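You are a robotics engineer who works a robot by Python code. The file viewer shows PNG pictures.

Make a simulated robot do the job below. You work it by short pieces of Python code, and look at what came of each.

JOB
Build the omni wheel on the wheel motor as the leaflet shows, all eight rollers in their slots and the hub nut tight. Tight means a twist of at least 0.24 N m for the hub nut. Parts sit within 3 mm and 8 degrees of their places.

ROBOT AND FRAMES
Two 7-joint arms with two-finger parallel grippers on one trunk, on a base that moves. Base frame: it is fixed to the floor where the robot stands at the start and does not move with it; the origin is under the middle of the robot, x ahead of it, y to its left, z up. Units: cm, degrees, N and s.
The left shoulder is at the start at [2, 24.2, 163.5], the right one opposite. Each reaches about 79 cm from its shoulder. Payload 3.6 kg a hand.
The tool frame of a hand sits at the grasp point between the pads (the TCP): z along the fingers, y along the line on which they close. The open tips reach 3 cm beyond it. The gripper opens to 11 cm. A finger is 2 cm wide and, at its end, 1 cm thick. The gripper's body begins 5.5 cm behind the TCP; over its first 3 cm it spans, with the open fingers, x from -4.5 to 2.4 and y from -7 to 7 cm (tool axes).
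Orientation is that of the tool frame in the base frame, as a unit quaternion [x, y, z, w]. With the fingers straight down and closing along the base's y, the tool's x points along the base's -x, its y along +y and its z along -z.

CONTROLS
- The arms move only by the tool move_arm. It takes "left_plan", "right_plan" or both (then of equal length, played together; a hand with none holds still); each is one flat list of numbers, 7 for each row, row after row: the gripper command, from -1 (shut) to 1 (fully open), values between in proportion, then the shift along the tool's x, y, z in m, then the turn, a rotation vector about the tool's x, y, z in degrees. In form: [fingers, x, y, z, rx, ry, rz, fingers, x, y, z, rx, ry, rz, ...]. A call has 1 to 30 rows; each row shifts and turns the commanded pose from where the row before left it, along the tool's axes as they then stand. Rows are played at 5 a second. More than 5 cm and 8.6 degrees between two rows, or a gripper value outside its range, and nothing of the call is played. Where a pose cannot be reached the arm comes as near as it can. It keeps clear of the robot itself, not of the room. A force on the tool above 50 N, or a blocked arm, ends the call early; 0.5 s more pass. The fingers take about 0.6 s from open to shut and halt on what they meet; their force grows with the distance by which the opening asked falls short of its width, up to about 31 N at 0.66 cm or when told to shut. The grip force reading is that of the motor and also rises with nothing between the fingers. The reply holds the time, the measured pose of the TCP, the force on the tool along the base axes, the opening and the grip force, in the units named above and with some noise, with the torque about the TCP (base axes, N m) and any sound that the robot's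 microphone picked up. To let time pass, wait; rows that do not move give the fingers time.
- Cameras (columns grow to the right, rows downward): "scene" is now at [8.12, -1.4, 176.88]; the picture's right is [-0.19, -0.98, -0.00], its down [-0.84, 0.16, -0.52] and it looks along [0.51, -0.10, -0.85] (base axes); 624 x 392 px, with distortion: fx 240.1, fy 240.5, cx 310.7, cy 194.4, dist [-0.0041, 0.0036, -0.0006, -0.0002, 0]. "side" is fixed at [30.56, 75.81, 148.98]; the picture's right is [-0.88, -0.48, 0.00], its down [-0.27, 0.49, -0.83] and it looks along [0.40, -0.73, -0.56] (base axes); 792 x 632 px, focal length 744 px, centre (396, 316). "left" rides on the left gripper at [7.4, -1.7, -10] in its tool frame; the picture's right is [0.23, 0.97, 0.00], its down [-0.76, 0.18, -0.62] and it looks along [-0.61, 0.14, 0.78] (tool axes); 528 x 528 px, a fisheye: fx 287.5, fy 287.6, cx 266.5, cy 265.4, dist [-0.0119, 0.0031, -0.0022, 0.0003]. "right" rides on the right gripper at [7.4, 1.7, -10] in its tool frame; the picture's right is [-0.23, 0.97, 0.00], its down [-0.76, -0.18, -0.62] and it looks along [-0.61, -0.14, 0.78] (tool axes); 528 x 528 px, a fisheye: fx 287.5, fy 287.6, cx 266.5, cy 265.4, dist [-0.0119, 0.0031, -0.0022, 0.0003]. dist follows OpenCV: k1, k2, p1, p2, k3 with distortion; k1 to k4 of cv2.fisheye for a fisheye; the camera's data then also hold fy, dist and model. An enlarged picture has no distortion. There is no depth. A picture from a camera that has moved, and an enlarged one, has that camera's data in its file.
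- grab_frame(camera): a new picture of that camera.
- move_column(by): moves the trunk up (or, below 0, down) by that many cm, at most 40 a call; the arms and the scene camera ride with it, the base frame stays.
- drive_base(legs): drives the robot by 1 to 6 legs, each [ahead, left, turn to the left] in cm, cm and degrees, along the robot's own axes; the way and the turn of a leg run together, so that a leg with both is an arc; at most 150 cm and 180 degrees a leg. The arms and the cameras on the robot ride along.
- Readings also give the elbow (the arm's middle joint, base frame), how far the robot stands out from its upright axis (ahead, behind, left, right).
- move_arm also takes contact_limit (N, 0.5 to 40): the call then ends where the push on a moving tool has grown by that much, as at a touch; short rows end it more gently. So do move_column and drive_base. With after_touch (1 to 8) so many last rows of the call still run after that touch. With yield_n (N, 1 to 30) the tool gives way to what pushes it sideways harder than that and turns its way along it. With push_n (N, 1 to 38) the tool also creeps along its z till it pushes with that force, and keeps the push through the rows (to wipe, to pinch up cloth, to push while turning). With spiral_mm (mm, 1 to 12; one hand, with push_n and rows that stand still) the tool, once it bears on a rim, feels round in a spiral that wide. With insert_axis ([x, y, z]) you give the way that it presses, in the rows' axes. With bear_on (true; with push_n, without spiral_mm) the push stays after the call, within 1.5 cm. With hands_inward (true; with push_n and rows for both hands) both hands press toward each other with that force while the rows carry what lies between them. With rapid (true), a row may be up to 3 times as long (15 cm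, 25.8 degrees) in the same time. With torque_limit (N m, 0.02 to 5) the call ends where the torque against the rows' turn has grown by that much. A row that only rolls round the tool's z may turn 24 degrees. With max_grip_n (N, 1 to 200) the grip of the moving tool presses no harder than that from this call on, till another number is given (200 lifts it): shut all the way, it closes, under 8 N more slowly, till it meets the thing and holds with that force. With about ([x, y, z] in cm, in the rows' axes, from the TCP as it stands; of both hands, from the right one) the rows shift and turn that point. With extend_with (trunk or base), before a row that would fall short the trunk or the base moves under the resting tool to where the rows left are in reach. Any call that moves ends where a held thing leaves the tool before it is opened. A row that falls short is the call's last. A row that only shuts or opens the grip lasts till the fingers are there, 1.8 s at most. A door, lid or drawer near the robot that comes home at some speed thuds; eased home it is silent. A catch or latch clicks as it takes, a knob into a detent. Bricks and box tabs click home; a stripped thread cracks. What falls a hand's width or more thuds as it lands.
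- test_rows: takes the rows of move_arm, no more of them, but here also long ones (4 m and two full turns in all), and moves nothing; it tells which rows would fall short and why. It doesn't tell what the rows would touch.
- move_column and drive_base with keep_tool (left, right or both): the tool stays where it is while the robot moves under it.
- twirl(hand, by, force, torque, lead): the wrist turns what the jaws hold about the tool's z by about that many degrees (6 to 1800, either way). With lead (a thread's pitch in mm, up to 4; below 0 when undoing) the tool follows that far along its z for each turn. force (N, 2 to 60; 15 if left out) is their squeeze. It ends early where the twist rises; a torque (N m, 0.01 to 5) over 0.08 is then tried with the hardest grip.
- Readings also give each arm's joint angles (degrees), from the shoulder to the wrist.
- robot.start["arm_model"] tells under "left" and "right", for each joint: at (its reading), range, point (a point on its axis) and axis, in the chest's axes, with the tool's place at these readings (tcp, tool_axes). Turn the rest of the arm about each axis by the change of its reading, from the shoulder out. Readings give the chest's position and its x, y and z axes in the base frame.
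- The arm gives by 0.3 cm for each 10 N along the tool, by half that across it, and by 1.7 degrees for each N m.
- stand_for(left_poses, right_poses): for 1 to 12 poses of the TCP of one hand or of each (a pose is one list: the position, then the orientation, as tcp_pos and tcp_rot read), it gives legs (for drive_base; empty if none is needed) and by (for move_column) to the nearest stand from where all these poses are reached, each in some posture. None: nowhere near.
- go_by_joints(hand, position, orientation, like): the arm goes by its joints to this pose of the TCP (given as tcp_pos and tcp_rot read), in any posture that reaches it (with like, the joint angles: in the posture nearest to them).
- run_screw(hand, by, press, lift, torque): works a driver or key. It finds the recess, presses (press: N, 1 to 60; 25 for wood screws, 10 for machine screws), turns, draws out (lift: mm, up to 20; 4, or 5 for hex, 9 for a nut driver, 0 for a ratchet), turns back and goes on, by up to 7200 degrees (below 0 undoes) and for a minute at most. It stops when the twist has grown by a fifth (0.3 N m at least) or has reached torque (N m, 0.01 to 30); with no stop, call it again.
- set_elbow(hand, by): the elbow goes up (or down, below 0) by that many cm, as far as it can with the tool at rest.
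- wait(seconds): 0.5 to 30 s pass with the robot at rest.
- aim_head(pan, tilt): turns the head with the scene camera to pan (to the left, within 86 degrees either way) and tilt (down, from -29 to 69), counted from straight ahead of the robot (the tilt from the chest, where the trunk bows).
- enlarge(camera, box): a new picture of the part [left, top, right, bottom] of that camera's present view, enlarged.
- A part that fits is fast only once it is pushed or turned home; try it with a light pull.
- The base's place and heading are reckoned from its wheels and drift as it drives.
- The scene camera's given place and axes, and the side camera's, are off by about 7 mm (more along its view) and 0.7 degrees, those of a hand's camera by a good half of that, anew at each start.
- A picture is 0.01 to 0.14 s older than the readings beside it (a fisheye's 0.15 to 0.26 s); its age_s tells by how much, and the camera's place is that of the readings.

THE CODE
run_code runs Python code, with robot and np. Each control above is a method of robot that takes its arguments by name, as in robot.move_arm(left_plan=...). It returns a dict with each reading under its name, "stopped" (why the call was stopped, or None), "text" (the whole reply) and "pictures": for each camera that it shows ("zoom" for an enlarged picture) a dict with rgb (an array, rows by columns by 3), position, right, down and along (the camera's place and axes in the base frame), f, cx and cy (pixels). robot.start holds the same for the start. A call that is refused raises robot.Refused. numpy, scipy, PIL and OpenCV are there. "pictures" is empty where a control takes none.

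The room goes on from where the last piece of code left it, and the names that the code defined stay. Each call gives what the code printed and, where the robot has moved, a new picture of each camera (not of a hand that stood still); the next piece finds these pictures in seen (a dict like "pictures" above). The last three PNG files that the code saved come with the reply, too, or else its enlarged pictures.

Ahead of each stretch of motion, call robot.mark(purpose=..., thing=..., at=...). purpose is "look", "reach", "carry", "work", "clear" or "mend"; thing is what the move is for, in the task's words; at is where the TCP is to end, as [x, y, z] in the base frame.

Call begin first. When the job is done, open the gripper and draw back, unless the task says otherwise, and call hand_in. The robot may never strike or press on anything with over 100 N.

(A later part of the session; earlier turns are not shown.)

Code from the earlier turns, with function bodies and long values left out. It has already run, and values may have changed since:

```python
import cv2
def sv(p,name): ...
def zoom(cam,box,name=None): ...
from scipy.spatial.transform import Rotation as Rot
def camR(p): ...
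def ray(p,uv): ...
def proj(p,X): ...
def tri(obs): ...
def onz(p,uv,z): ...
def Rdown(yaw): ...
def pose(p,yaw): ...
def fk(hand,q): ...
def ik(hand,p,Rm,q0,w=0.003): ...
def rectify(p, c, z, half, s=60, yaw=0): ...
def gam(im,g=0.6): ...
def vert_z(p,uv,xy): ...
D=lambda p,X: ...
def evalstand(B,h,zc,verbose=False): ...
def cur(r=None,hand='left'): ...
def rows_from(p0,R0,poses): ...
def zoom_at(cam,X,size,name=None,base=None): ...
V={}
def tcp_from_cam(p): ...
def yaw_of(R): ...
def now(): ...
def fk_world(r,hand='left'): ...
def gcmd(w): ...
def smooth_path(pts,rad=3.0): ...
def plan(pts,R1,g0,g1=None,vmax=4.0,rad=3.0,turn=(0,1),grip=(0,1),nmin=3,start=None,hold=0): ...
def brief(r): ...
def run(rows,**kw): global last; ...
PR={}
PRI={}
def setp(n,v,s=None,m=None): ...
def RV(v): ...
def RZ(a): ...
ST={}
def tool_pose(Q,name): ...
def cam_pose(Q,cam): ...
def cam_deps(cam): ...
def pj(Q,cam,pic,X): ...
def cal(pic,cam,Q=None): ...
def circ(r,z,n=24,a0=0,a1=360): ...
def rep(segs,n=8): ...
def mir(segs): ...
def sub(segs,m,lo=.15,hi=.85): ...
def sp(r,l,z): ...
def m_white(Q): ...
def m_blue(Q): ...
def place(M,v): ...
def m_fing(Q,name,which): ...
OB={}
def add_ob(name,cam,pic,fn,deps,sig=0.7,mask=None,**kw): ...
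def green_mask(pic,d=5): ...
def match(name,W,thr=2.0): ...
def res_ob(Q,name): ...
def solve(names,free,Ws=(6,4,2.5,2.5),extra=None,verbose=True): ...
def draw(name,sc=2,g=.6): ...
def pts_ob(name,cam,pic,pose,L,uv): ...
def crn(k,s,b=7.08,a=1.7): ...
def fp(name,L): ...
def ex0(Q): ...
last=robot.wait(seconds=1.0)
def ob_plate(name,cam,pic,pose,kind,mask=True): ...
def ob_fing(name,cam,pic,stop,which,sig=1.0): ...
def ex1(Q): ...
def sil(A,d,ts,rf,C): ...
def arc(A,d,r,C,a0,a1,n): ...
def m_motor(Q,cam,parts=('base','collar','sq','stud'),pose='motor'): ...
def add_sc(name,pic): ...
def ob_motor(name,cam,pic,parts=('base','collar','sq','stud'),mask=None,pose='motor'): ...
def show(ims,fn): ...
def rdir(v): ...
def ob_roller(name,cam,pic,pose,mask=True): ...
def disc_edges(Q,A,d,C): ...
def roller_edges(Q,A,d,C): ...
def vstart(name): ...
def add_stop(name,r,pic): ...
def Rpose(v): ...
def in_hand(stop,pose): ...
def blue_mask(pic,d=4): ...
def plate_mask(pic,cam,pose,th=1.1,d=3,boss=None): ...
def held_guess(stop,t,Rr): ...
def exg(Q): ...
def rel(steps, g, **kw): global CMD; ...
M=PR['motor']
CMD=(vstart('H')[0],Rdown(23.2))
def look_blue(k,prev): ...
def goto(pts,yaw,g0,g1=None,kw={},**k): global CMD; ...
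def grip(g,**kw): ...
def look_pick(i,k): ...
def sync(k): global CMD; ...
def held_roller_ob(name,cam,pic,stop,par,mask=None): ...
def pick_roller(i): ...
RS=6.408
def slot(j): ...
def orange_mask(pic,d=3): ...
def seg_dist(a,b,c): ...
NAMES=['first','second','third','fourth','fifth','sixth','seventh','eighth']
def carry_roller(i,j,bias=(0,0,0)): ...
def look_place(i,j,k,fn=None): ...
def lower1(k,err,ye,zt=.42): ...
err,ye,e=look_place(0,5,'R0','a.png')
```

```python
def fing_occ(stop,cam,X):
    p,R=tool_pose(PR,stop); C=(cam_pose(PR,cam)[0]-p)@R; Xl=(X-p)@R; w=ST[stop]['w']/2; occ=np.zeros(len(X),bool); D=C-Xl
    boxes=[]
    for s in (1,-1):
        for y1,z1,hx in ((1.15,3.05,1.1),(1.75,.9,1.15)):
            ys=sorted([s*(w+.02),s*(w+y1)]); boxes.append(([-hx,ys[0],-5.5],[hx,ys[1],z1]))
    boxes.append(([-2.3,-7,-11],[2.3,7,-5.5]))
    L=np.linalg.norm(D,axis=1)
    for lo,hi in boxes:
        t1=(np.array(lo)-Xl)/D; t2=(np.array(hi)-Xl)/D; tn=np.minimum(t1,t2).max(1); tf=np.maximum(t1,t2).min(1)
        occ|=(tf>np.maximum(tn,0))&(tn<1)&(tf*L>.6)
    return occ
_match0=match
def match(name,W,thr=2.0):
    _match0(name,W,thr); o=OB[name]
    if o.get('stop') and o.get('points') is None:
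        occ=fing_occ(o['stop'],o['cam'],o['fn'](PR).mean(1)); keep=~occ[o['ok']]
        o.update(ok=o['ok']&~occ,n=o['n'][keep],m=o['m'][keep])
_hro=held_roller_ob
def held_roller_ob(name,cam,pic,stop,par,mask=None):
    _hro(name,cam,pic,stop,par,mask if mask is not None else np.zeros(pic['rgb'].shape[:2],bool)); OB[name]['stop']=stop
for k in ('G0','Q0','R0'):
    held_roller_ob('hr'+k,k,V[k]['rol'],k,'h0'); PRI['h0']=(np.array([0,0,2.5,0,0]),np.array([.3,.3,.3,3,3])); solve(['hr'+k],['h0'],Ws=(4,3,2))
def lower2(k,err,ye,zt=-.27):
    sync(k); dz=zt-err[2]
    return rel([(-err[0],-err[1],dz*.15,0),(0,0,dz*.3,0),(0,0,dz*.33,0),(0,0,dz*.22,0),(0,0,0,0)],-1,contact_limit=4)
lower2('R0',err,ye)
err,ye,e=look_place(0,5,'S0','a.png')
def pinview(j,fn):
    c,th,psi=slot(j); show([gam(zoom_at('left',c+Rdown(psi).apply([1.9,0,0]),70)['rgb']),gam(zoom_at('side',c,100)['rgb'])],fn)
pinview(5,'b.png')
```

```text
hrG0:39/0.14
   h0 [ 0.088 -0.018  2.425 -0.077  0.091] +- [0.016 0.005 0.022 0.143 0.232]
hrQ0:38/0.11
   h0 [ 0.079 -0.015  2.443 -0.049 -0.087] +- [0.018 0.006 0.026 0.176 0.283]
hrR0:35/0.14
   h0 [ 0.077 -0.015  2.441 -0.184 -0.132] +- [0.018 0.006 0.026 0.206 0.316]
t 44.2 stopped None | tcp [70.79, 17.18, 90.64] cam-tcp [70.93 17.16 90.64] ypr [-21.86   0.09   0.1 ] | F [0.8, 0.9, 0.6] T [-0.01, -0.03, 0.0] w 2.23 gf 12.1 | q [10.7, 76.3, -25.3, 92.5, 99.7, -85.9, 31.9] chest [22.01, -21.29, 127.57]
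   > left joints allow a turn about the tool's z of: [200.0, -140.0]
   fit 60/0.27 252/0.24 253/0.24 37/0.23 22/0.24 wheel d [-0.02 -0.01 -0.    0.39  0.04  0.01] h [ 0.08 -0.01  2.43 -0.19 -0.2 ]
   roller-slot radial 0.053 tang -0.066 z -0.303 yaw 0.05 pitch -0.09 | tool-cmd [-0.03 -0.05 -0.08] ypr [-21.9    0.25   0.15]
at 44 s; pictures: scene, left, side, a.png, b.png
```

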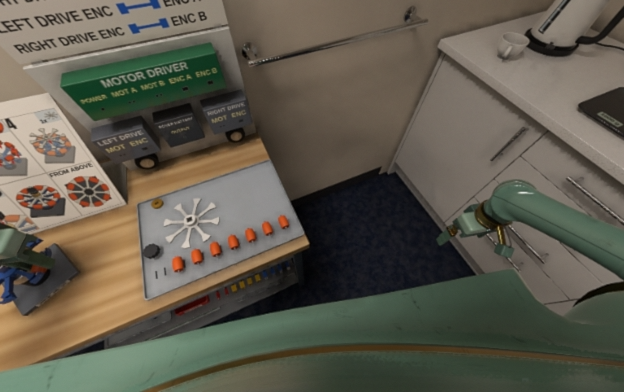

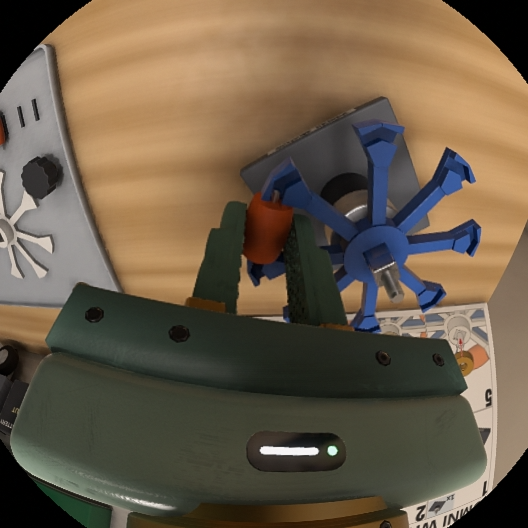

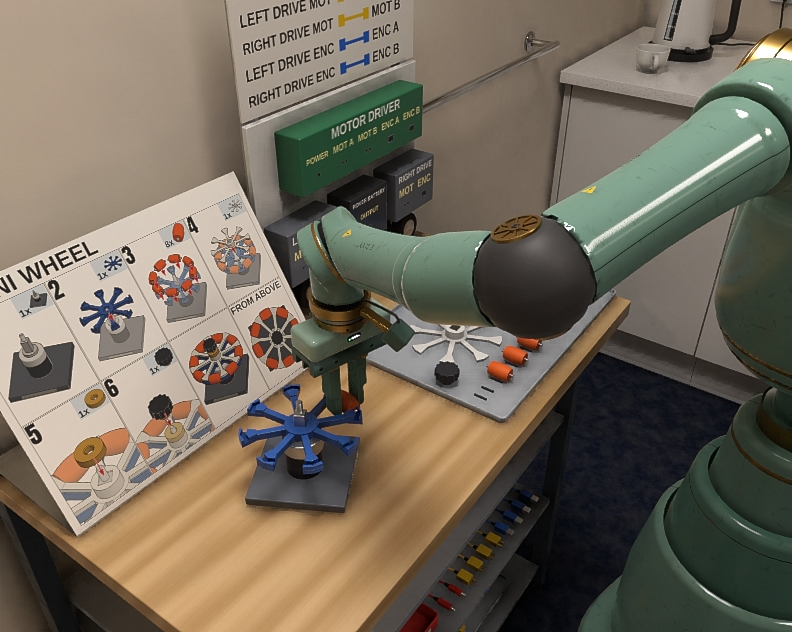

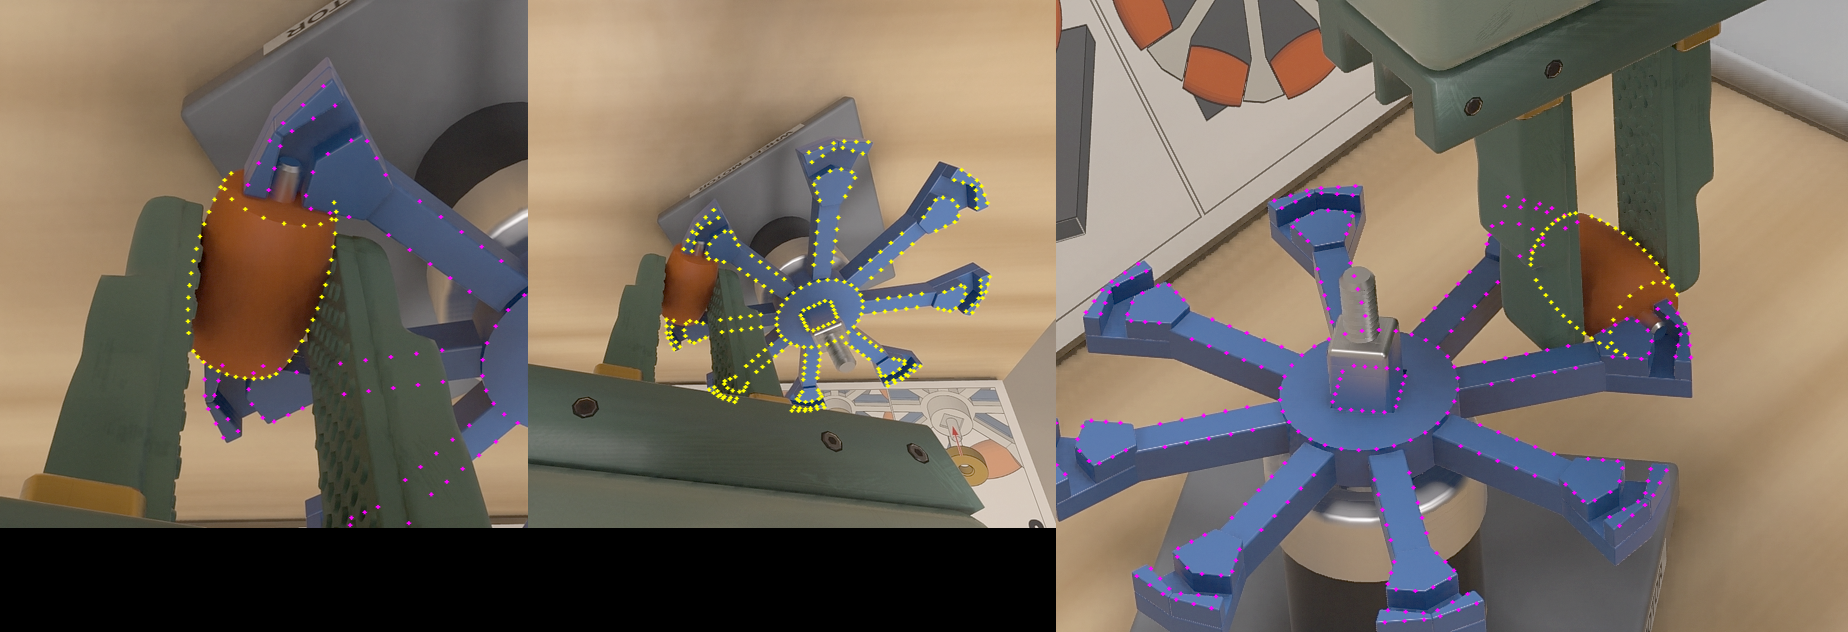

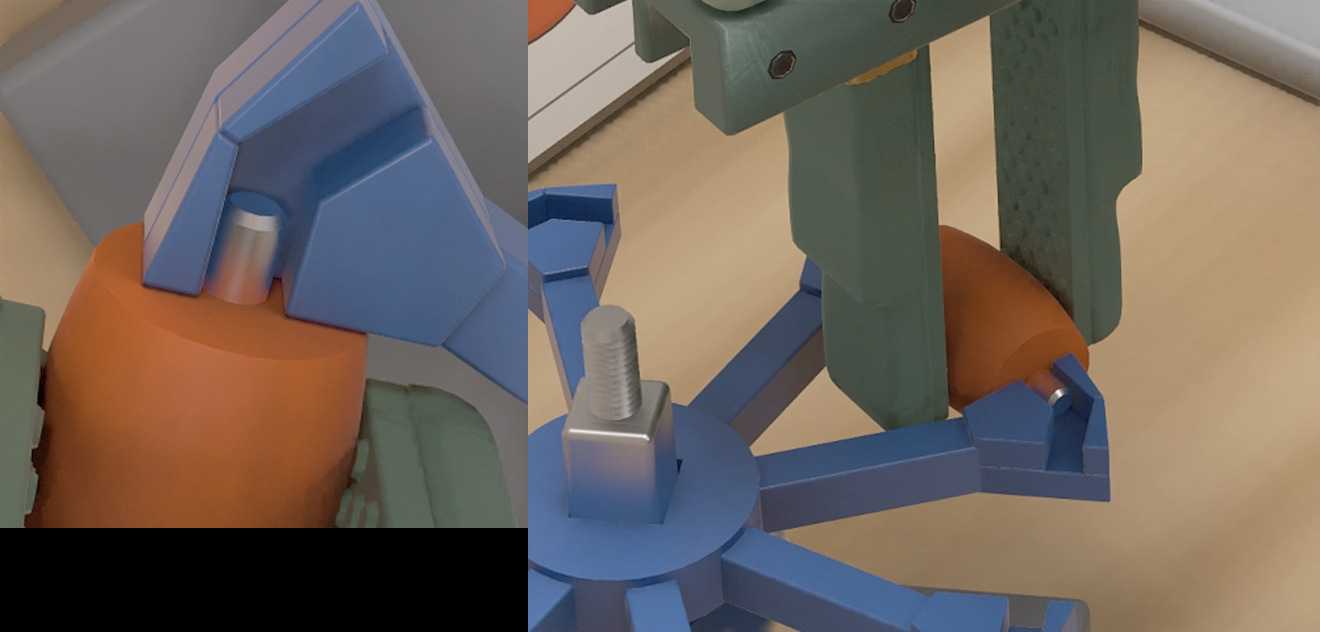

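```python
WREL=2.85
def release_roller(i):
    robot.mark(purpose='clear',thing=NAMES[i]+' roller',at=(CMD[0]+[0,0,4]).round(2).tolist())
    grip(gcmd(WREL))
def to_roller(i):
    X=PR['r%d'%i]; hov=X[:3]+[0,0,5.2]; p0=CMD[0]
    H=97 if seg_dist(p0,hov,M)<5 else 95.3
    u=np.r_[(hov-p0)[:2],0]; L=np.linalg.norm(u); u/=L
    mid=p0+u*min(15,L*.55); mid[2]=H
    robot.mark(purpose='reach',thing=NAMES[i]+' roller',at=(X[:3]+[0,0,2.5]).round(2).tolist())
    goto([[p0[0],p0[1],H],mid,hov+[0,0,4],hov],-6.2,gcmd(WREL),gcmd(3.6),vmax=4.0,rad=[2.2,6,3.5],turn=(.18,.9),grip=(.3,1),hold=2)
def check_wheel(js,fn=None):
    z=zoom_at('side',M[:3]+[0,0,.5],170); ob_plate('wheelS','side',z,'wheel','b'); OB['wheelS']['mask']=orange_mask(z)|~blue_mask(z,8)
    PRI['wheel']=(PR['wheel'].copy(),np.array([.05,.05,.01,1,1,1])); solve(['wheelS'],['wheel'],Ws=(5,3,2),verbose=False); print('wheel',PR['wheel'].round(2))
    for j in js:
        c,th,psi=slot(j); setp('s%d'%j,list(c-[0,0,.3])+[th+90,0],[.08,.08,.2,3,3]); ob_roller('s%d'%j,'side',z,'s%d'%j,mask=False); OB['s%d'%j]['mask']=~orange_mask(z,4)
        solve(['s%d'%j],['s%d'%j],Ws=(4,3,2),verbose=False); v=PR['s%d'%j]; print('  slot',j,(RZ(-th)@(v[:3]-c)).round(2),round(v[3]-th-90,1),round(v[4],1))
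    if fn: show([gam(z['rgb'],.75)],fn)
def lower1(k,err,ye,zt=.45):
    sync(k); dz=zt-err[2]; y=-ye if abs(ye)>.6 else 0
    return rel([(-err[0]*.8,-err[1]*.8,dz*.15,y),(-err[0]*.2,-err[1]*.2,dz*.25,0),(0,0,dz*.35,0),(0,0,dz*.2,0),(0,0,dz*.05,0),(0,0,0,0),(0,0,0,0)],-1,contact_limit=4)
sync('S0'); release_roller(0); to_roller(1); look_pick(1,'P1'); check_wheel([5],'a.png')
```

```text
t 45.3 stopped None | tcp [70.75, 17.19, 90.63] cam-tcp [70.72 17.15 90.65] ypr [-22.16   0.14   0.13] | F [-0.7, -0.1, 0.7] T [0.0, 0.0, -0.02] w 2.93 gf 0.1 | q [10.6, 76.4, -25.3, 92.6, 99.8, -85.9, 31.5] chest [22.02, -21.3, 127.56]
   > left joints allow a turn about the tool's z of: [200.0, -140.0]
t 48.1 stopped None | tcp [59.45, -6.11, 86.61] cam-tcp [59.42 -6.01 86.65] ypr [-6.3   0.12  0.11] | F [0.3, -0.3, 0.3] T [0.01, 0.0, 0.0] w 3.62 gf 0.1 | q [19.1, 51.6, -42.9, 119.1, 82.0, -109.7, 97.7] chest [21.84, -21.4, 127.59]
   > left joints allow a turn about the tool's z of: [270.0, -70.0]
rhP1:50/0.05 rsP1:19/0.16
   st_P1 [-0.048  0.015  0.054  0.004  0.003  0.007] +- [0.019 0.026 0.03  0.148 0.139 0.23 ]
   r1 [59.483 -6.018 81.519 -6.114  0.014] +- [0.012 0.023 0.019 0.263 0.166]
roller moved [ 0.01  -0.009 -0.006  0.224  0.02 ] tool [59.384 -6.045 86.682] [-6.357  0.115  0.118] cmd [59.474 -6.01  86.724]
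wheel [73.3  23.21 88.5  23.24  0.03 -0.01]
  slot 5 [ 0.04 -0.01 -0.38] 0.2 -0.3
at 48 s; pictures: scene, left, side, a.png
```

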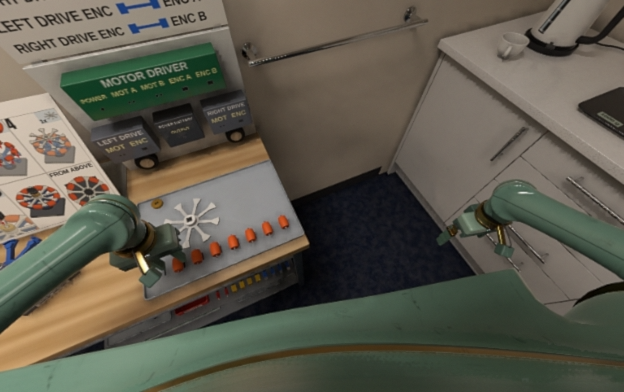

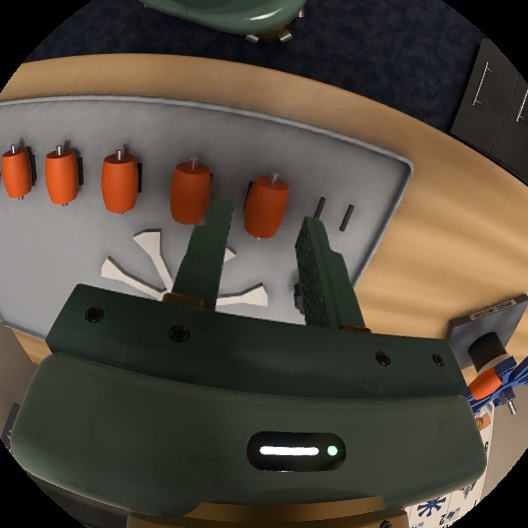

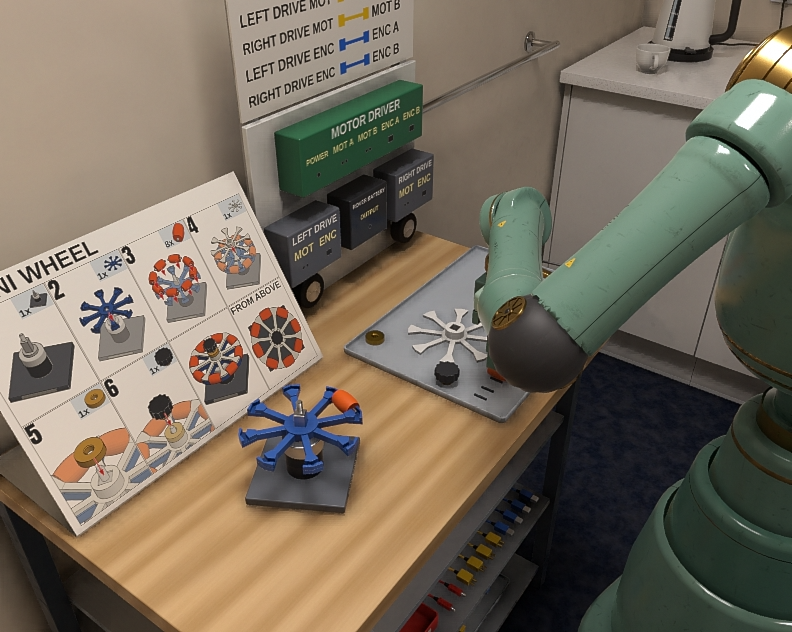

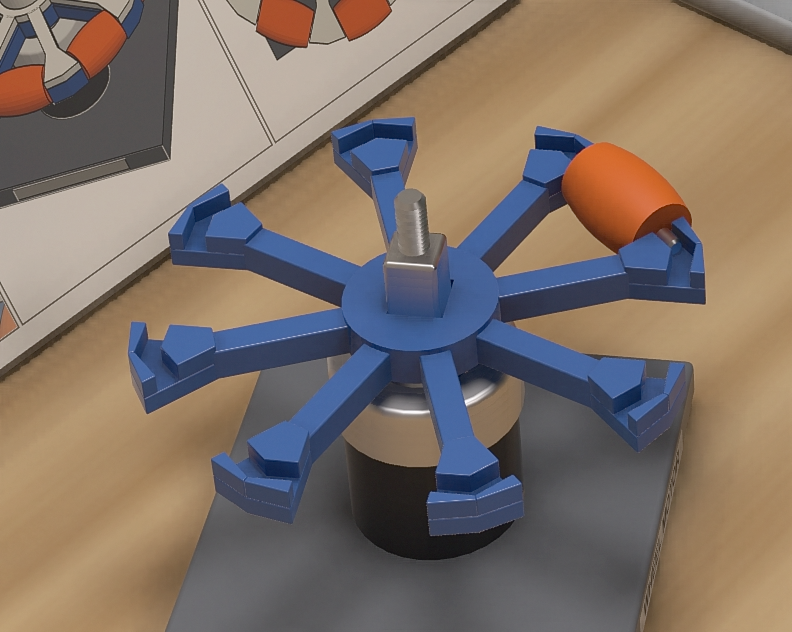

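```python
def carry_roller(i,j,bias=(0,0,0)):
    c,th,psi=slot(j); p0=CMD[0]; off=Rdown(psi).apply(PR['h%d'%i][:3]); hov=c+[0,0,1.5]-off+np.array(bias)
    H=97.5 if seg_dist(p0,c,M)<5 else 95.8
    u=np.r_[(hov-p0)[:2],0]; L=np.linalg.norm(u); u/=L
    mid=hov-u*min(15,L*.55); mid[2]=H
    robot.mark(purpose='carry',thing=NAMES[i]+' roller',at=(c-off-[0,0,.27]).round(2).tolist())
    goto([p0+[0,0,7],mid,[hov[0],hov[1],H],hov],psi,-1,vmax=4.0,rad=[4.5,6,2.5],turn=(.1,.88),hold=2)
def ok_grip(i):
    h=PR['h%d'%i]; assert 2.1<last['left_gripper_width']<2.45 and abs(h[0])<.25 and abs(h[2]-2.5)<.2 and abs(h[3])<2 and abs(h[4])<3,('grip',h)
pick_roller(1); ok_grip(1)
carry_roller(1,1)
err,ye,e=look_place(1,1,'Q1','a.png')
```

```text
t 49.2 stopped None | tcp [59.55, -6.04, 84.02] cam-tcp [59.5  -5.95 83.97] ypr [-6.33  0.19  0.13] | F [0.2, 0.1, -0.9] T [0.02, -0.02, 0.02] w 3.62 gf 0.1 | q [17.3, 49.5, -43.4, 114.7, 77.2, -105.4, 93.4] chest [21.84, -21.4, 127.59]
   > left joints allow a turn about the tool's z of: [270.0, -80.0]
t 50.7 stopped None | tcp [59.55, -6.06, 84.07] cam-tcp [59.54 -6.02 84.14] ypr [-6.38  0.23  0.09] | F [-0.1, -1.1, 1.1] T [-0.01, 0.02, 0.02] w 2.26 gf 11.5 | q [17.4, 49.5, -43.4, 114.8, 77.3, -105.6, 93.5] chest [21.84, -21.4, 127.59]
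   > left joints allow a turn about the tool's z of: [270.0, -80.0]
hrG1:39/0.04
   h1 [ 0.046 -0.017  2.416 -0.348 -0.075] +- [0.015 0.005 0.021 0.141 0.224]
t 54.4 stopped None | tcp [75.74, 29.22, 92.45] cam-tcp [75.69 29.27 92.39] ypr [-21.56  -0.24   0.21] | F [-0.4, -0.2, 0.2] T [0.02, -0.01, 0.03] w 2.26 gf 11.4 | q [21.6, 71.5, -21.5, 62.1, 103.9, -94.0, 6.3] chest [21.84, -21.38, 127.58]
   > left joints allow a turn about the tool's z of: [180.0, -160.0]
   fit 74/0.28 261/0.24 198/0.24 39/0.19 29/0.48 wheel d [-0.  0.  0. -0. -0. -0.] h [ 0.03 -0.01  2.44 -0.17 -0.22]
   roller-slot radial 0.099 tang -0.028 z 1.417 yaw 0.26 pitch -0.32 | tool-cmd [ 0.04  0.09 -0.06] ypr [-21.67  -0.1    0.  ]
at 54 s; pictures: scene, left, side, a.png
```

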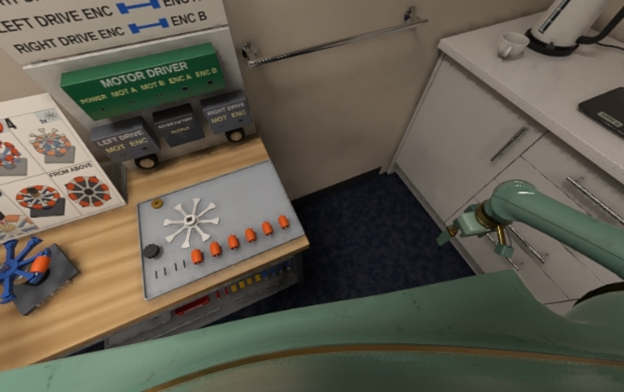

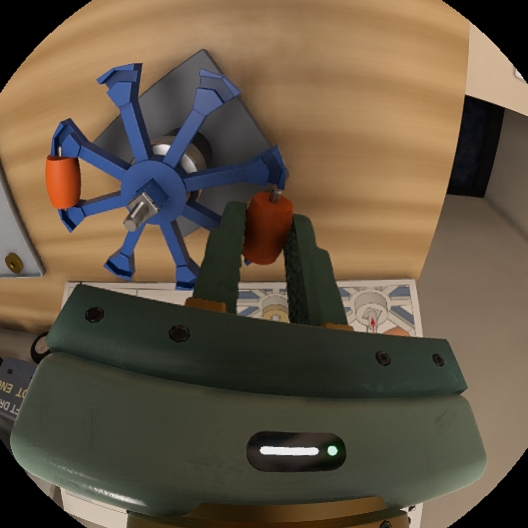

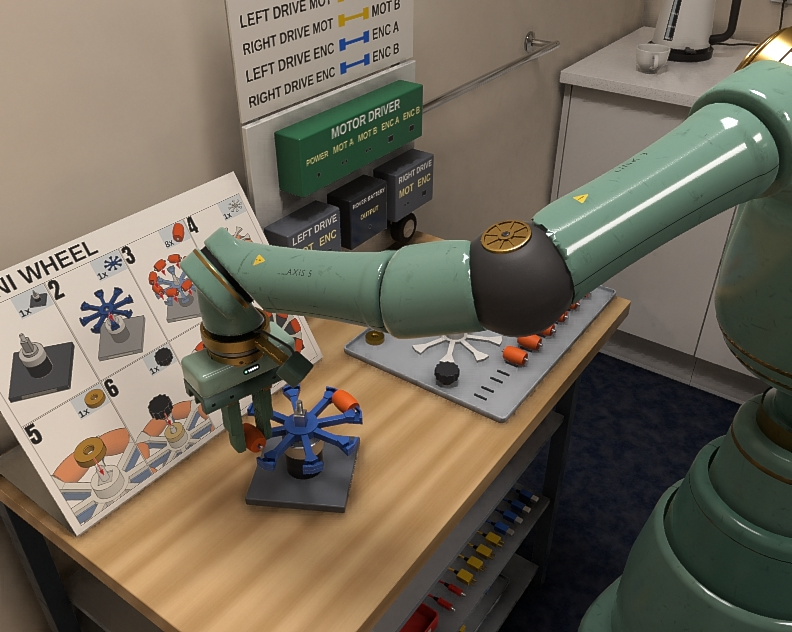

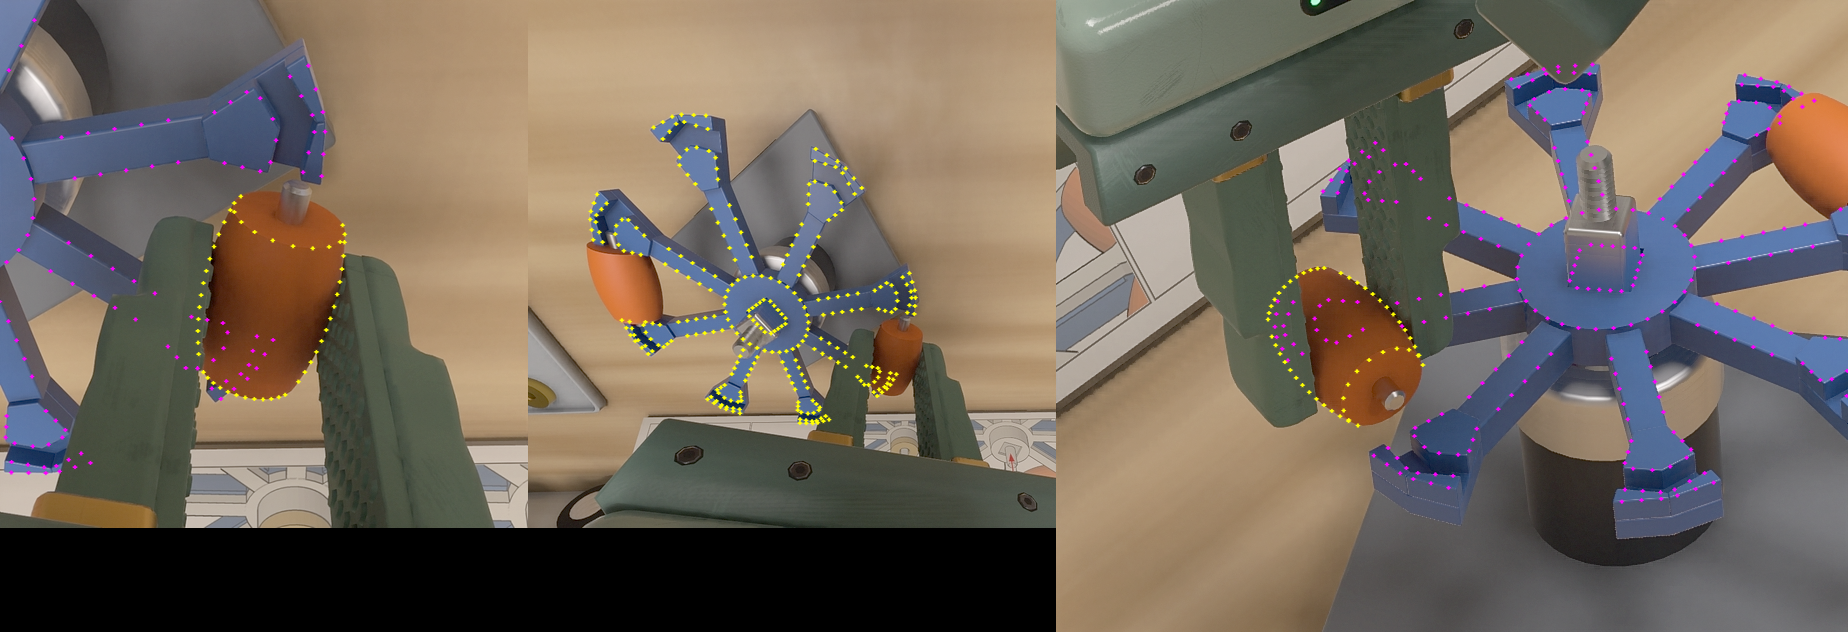

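```python
def lower2(k,err,ye,zt=-.29):
    sync(k); dz=zt-err[2]; cx,cy=(-err[0]*.8,-err[1]*.8) if np.hypot(err[0],err[1])>.02 else (0,0)
    return rel([(cx,cy,dz*.15,0),(0,0,dz*.3,0),(0,0,dz*.33,0),(0,0,dz*.22,0),(0,0,0,0)],-1,contact_limit=4)
def seat_roller(i,j,err,ye):
    assert np.hypot(err[0],err[1])<.35 and abs(ye)<3
    r=lower1('Q%d'%i,err,ye); assert not r['stopped']
    err,ye,e=look_place(i,j,'R%d'%i); assert abs(e[0])<.1 and abs(e[1])<.12 and abs(ye)<1.5,'alignment'
    r=lower2('R%d'%i,err,ye)
    err,ye,e=look_place(i,j,'S%d'%i); pinview(j,'b.png')
    assert not r['stopped'] and e[2]<-.17 and abs(e[0])<.1 and np.abs(PR['wheel'][4:]).max()<.6,'seat'
    sync('S%d'%i)
seat_roller(1,1,err,ye)
```

```text
t 56.0 stopped None | tcp [75.65, 29.05, 91.47] cam-tcp [75.77 28.94 91.58] ypr [-21.59  -0.14   0.15] | F [-0.3, -0.1, -0.4] T [0.0, -0.03, -0.01] w 2.26 gf 11.8 | q [21.4, 70.6, -21.7, 61.5, 102.9, -92.9, 5.8] chest [21.85, -21.38, 127.58]
   > left joints allow a turn about the tool's z of: [180.0, -160.0]
   fit 62/0.33 256/0.25 186/0.25 38/0.24 31/0.22 wheel d [-0.   -0.   -0.    0.01  0.02  0.  ] h [ 0.04 -0.01  2.43 -0.25 -0.19]
   roller-slot radial -0.029 tang -0.015 z 0.613 yaw 0.42 pitch -0.27 | tool-cmd [ 0.01 -0.04  0.15] ypr [-21.58  -0.13   0.1 ]
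t 57.2 stopped None | tcp [75.64, 29.03, 90.71] cam-tcp [75.66 29.01 90.64] ypr [-21.52  -0.18   0.07] | F [0.7, 0.3, -0.1] T [-0.01, 0.0, 0.0] w 2.26 gf 11.7 | q [21.7, 69.4, -22.0, 60.2, 101.8, -92.1, 4.8] chest [21.85, -21.39, 127.57]
   > left joints allow a turn about the tool's z of: [170.0, -170.0]
   fit 54/0.28 252/0.26 168/0.25 36/0.25 31/0.24 wheel d [-0.    0.   -0.    0.05 -0.   -0.  ] h [ 0.02 -0.01  2.45 -0.41 -0.47]
   roller-slot radial -0.029 tang -0.012 z -0.291 yaw 0.54 pitch -0.59 | tool-cmd [-0.02 -0.02  0.02] ypr [-21.56  -0.13  -0.01]
at 57 s; pictures: scene, left, side, b.png
```

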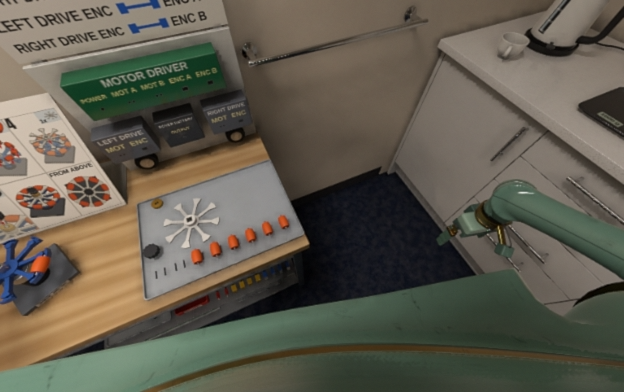

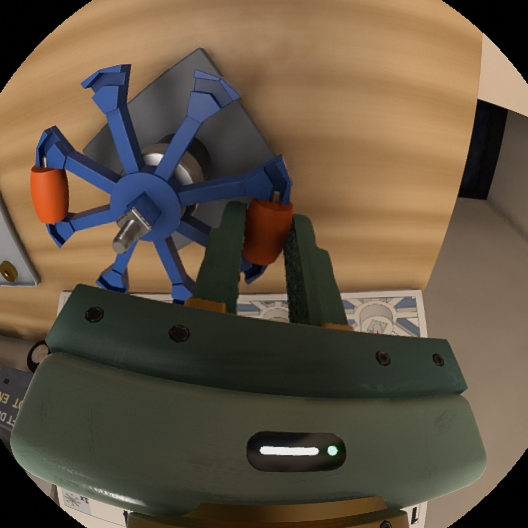

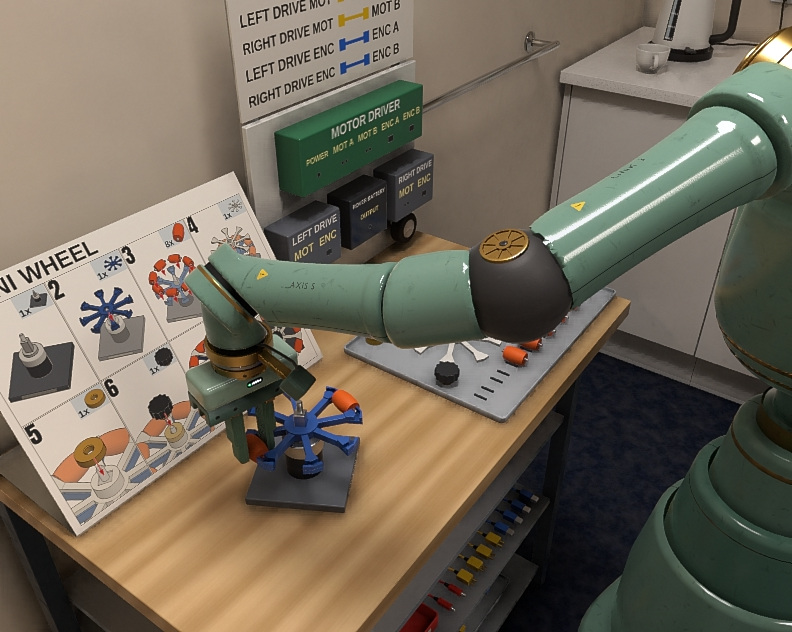

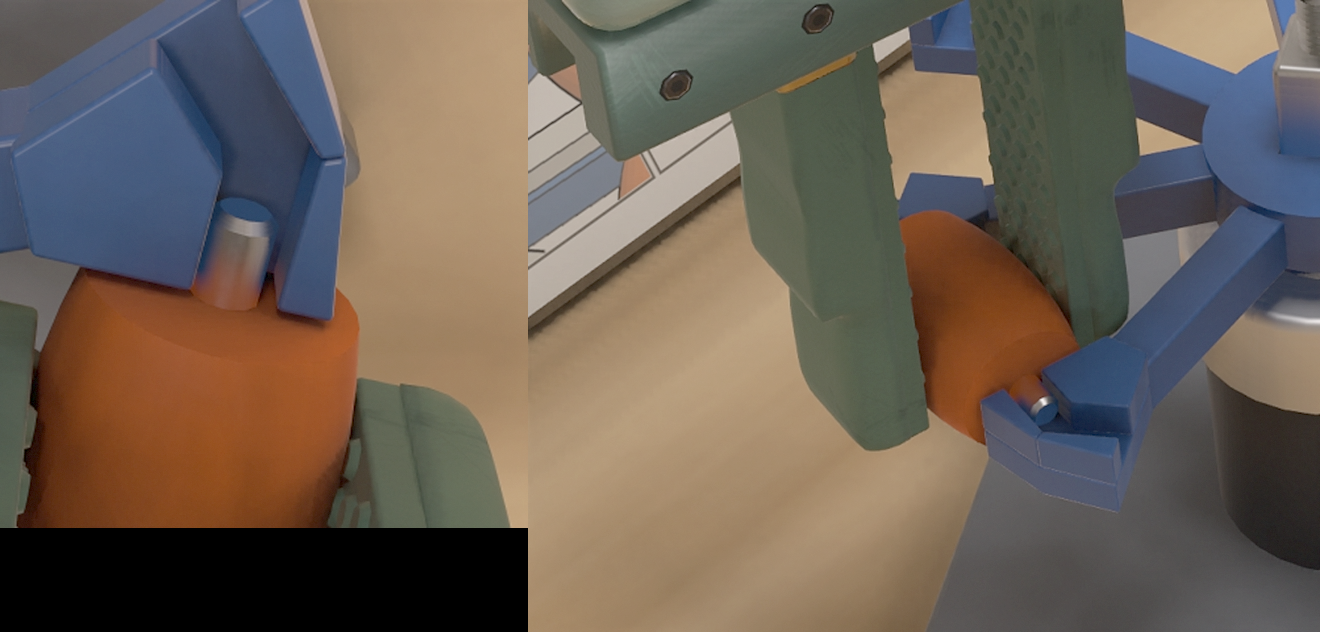

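```python
def look_pick(i,k):
    X=PR['r%d'%i][:3]
    V[k]=dict(r=last,rol=zoom_at('left',X,170))
    add_stop(k,last,V[k]['rol'])
    ob_roller('rh'+k,k,V[k]['rol'],'r%d'%i)
    solve(['rh'+k],['st_'+k],Ws=(14,8,4,2),verbose=False); r=np.abs(res_ob(PR,'rh'+k))*.7
    print('   pick fit',len(r),np.median(r).round(2),'stop corr',PR['st_'+k].round(2),'tool-cmd',(vstart(k)[0]-CMD[0]).round(2))
    assert len(r)>40 and np.percentile(r,80)<.8 and np.abs(PR['st_'+k][:3]).max()<.3,'roller not where expected'
def fetch(i,j,done):
    release_roller(i-1); to_roller(i); check_wheel(done,'a.png'); look_pick(i,'P%d'%i)
    pick_roller(i); ok_grip(i); carry_roller(i,j)
    return look_place(i,j,'Q%d'%i,'c.png')
err,ye,e=fetch(2,3,[5,1])
```

```text
t 58.3 stopped None | tcp [75.64, 29.05, 90.7] cam-tcp [75.67 29.03 90.64] ypr [-21.53  -0.16   0.08] | F [0.5, -0.3, 0.4] T [0.03, -0.04, 0.0] w 2.83 gf 0.2 | q [21.8, 69.4, -22.0, 60.1, 101.8, -92.1, 4.7] chest [21.84, -21.38, 127.58]
   > left joints allow a turn about the tool's z of: [170.0, -170.0]
t 62.0 stopped None | tcp [58.88, -10.78, 86.65] cam-tcp [ 58.9  -10.63  86.69] ypr [-6.14 -0.06  0.25] | F [0.7, 0.5, 0.6] T [-0.04, -0.01, -0.03] w 3.61 gf 0.0 | q [24.3, 44.1, -48.1, 117.2, 82.5, -116.3, 105.4] chest [21.85, -21.41, 127.54]
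   > left joints allow a turn about the tool's z of: [280.0, -70.0]
wheel [73.3  23.21 88.5  23.26  0.02 -0.01]
  slot 5 [ 0.04 -0.01 -0.37] 0.2 -0.4
  slot 1 [ 0.01 -0.01 -0.32] 0.3 0.3
   pick fit 50 0.22 stop corr [-0.06  0.02 -0.08  0.01  0.07 -0.22] tool-cmd [-0.15 -0.1  -0.13]
t 63.0 stopped None | tcp [59.03, -10.55, 83.95] cam-tcp [ 59.02 -10.57  84.13] ypr [-6.2  -0.08  0.28] | F [-0.1, 0.4, -0.3] T [0.03, 0.0, 0.0] w 3.61 gf 0.1 | q [22.2, 42.6, -48.1, 113.1, 77.2, -111.4, 100.4] chest [21.85, -21.4, 127.54]
   > left joints allow a turn about the tool's z of: [270.0, -100.0]
t 64.3 stopped None | tcp [59.07, -10.53, 83.98] cam-tcp [ 59.06 -10.55  84.16] ypr [-6.22 -0.04  0.29] | F [1.0, 0.5, -0.5] T [-0.01, -0.02, 0.0] w 2.27 gf 12.2 | q [22.3, 42.7, -48.1, 113.0, 77.4, -111.4, 100.3] chest [21.84, -21.41, 127.54]
   > left joints allow a turn about the tool's z of: [270.0, -100.0]
hrG2:39/0.03
   h2 [ 0.056 -0.017  2.411 -0.144  0.151] +- [0.015 0.005 0.021 0.141 0.224]
t 67.7 stopped None | tcp [67.46, 25.75, 92.38] cam-tcp [67.43 25.79 92.57] ypr [68.05  0.02  0.32] | F [-0.5, -0.2, -0.2] T [0.03, -0.03, 0.02] w 2.27 gf 12.0 | q [4.0, 96.9, -38.6, 91.5, 113.4, -59.8, 100.8] chest [21.85, -21.38, 127.56]
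   > left joints allow a turn about the tool's z of: [270.0, -70.0]
   fit 68/0.41 251/0.26 174/0.25 38/0.20 11/1.12 wheel d [-0.    0.01  0.   -0.    0.01 -0.02] h [ 0.05 -0.01  2.45 -0.18  0.02]
   roller-slot radial -0.161 tang -0.116 z 1.513 yaw 0.09 pitch -0.28 | tool-cmd [0.19 0.03 0.05] ypr [68.17 -0.06  0.3 ]
at 68 s; pictures: scene, left, side, a.png, c.png
```

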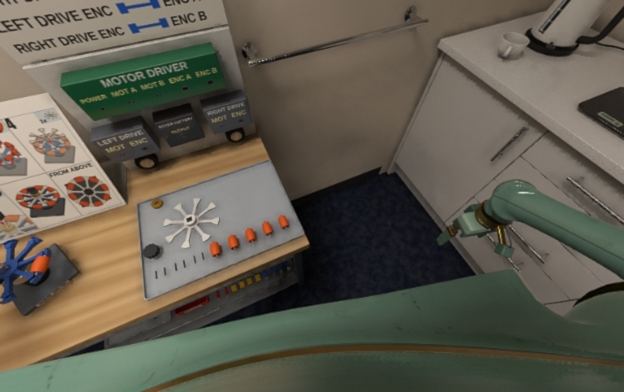

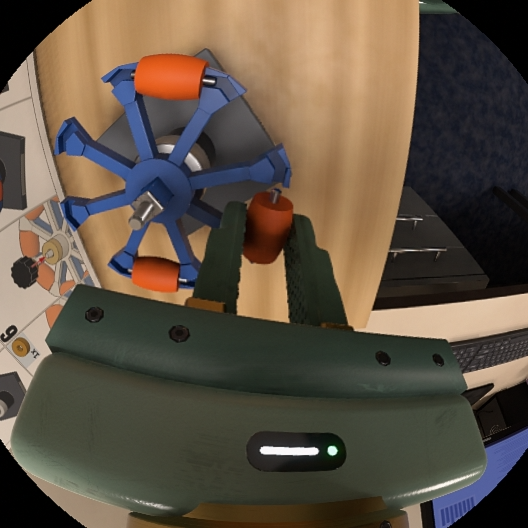

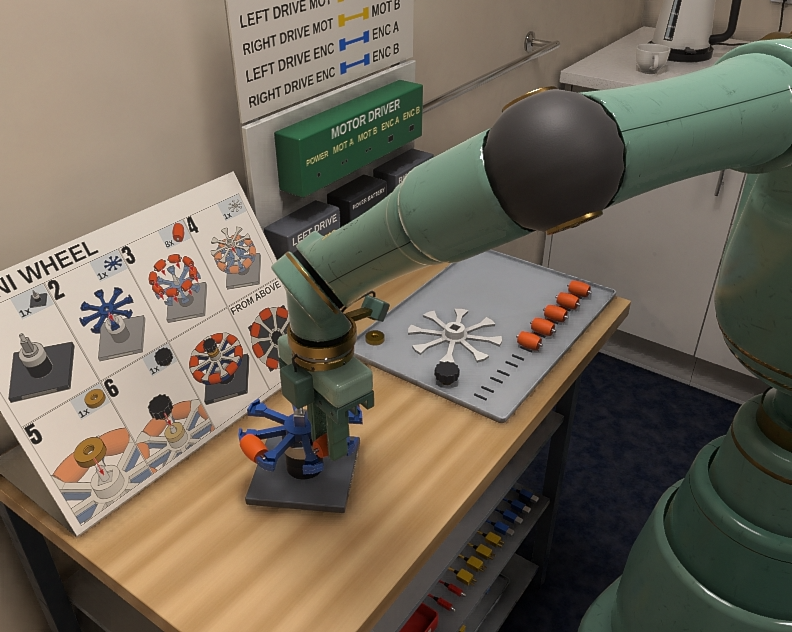

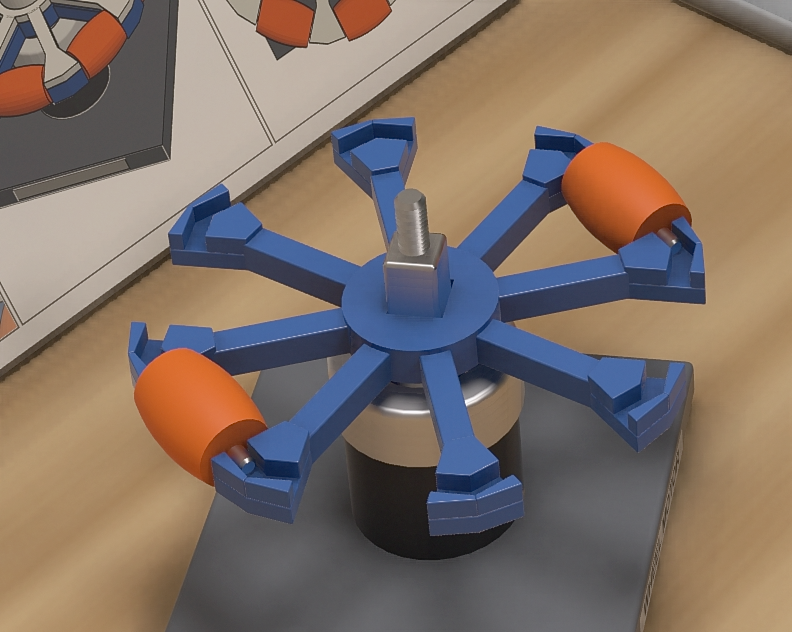

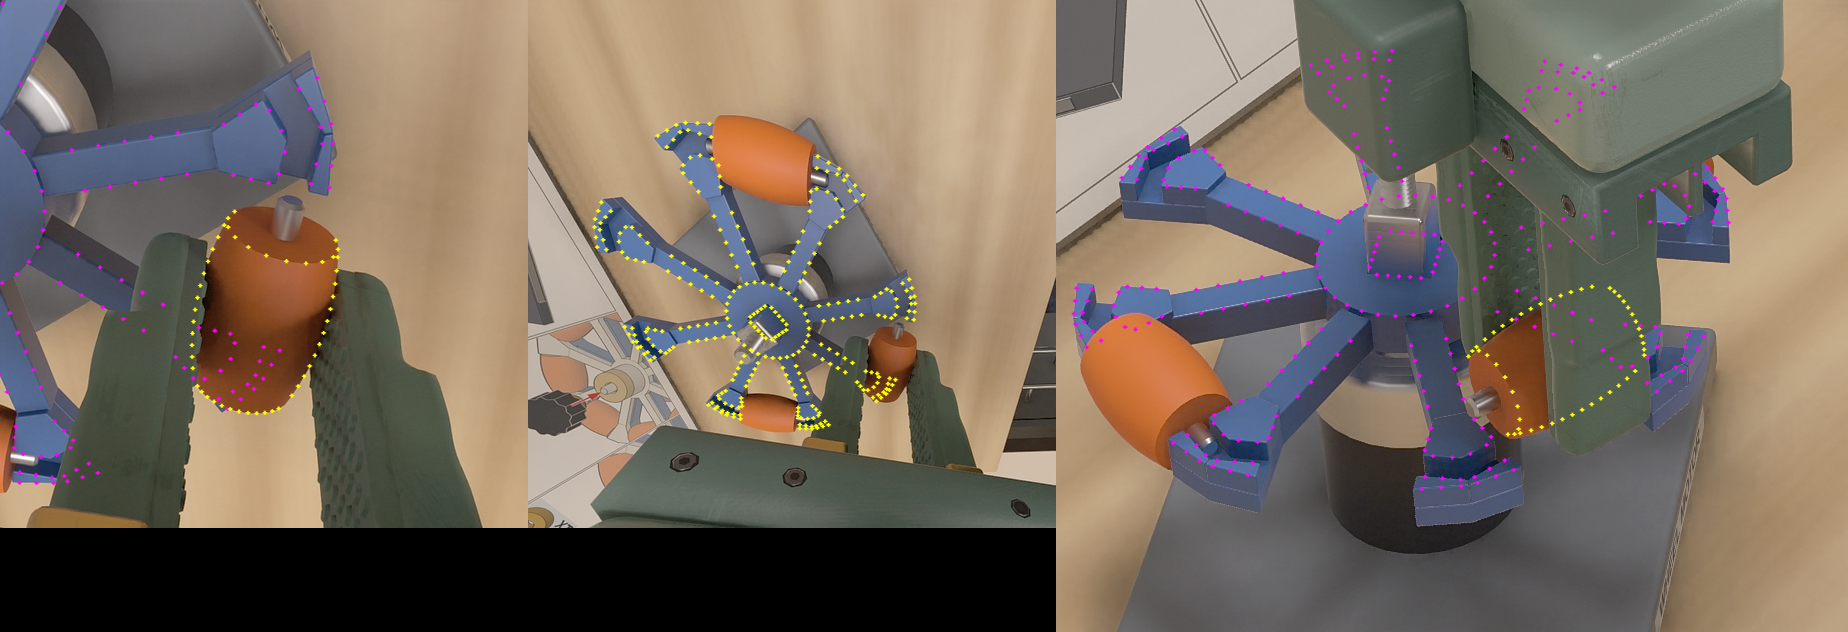

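```python
seat_roller(2,3,err,ye)
```

```text
t 69.3 stopped None | tcp [67.17, 25.57, 91.45] cam-tcp [67.2  25.62 91.58] ypr [68.24  0.16  0.33] | F [0.2, 0.1, 0.6] T [0.02, 0.0, -0.02] w 2.27 gf 11.5 | q [3.7, 95.5, -38.6, 90.9, 111.9, -59.3, 101.0] chest [21.85, -21.39, 127.55]
   > left joints allow a turn about the tool's z of: [270.0, -70.0]
   fit 64/0.42 256/0.25 156/0.24 39/0.24 20/0.24 wheel d [-0.    0.    0.   -0.    0.01  0.01] h [ 0.05 -0.02  2.44 -0.02  0.02]
   roller-slot radial 0.070 tang -0.025 z 0.507 yaw -0.09 pitch -0.29 | tool-cmd [-0.06  0.06  0.05] ypr [68.14 -0.02  0.33]
t 70.5 stopped None | tcp [67.27, 25.57, 90.51] cam-tcp [67.27 25.63 90.61] ypr [68.12  0.15  0.25] | F [-0.3, -0.1, 0.2] T [-0.03, 0.03, -0.04] w 2.27 gf 11.1 | q [3.6, 93.7, -38.2, 89.9, 110.7, -59.8, 101.3] chest [21.84, -21.39, 127.56]
   > left joints allow a turn about the tool's z of: [270.0, -70.0]
   fit 61/0.43 251/0.24 152/0.25 37/0.25 21/0.31 wheel d [ 0.    0.    0.    0.08  0.02 -0.25] h [ 0.02 -0.    2.48 -0.14 -0.16]
   roller-slot radial -0.009 tang -0.005 z -0.296 yaw -0.09 pitch -0.47 | tool-cmd [ 0.01 -0.04  0.01] ypr [68.09 -0.25  0.23]
at 71 s; pictures: scene, left, side, b.png
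```

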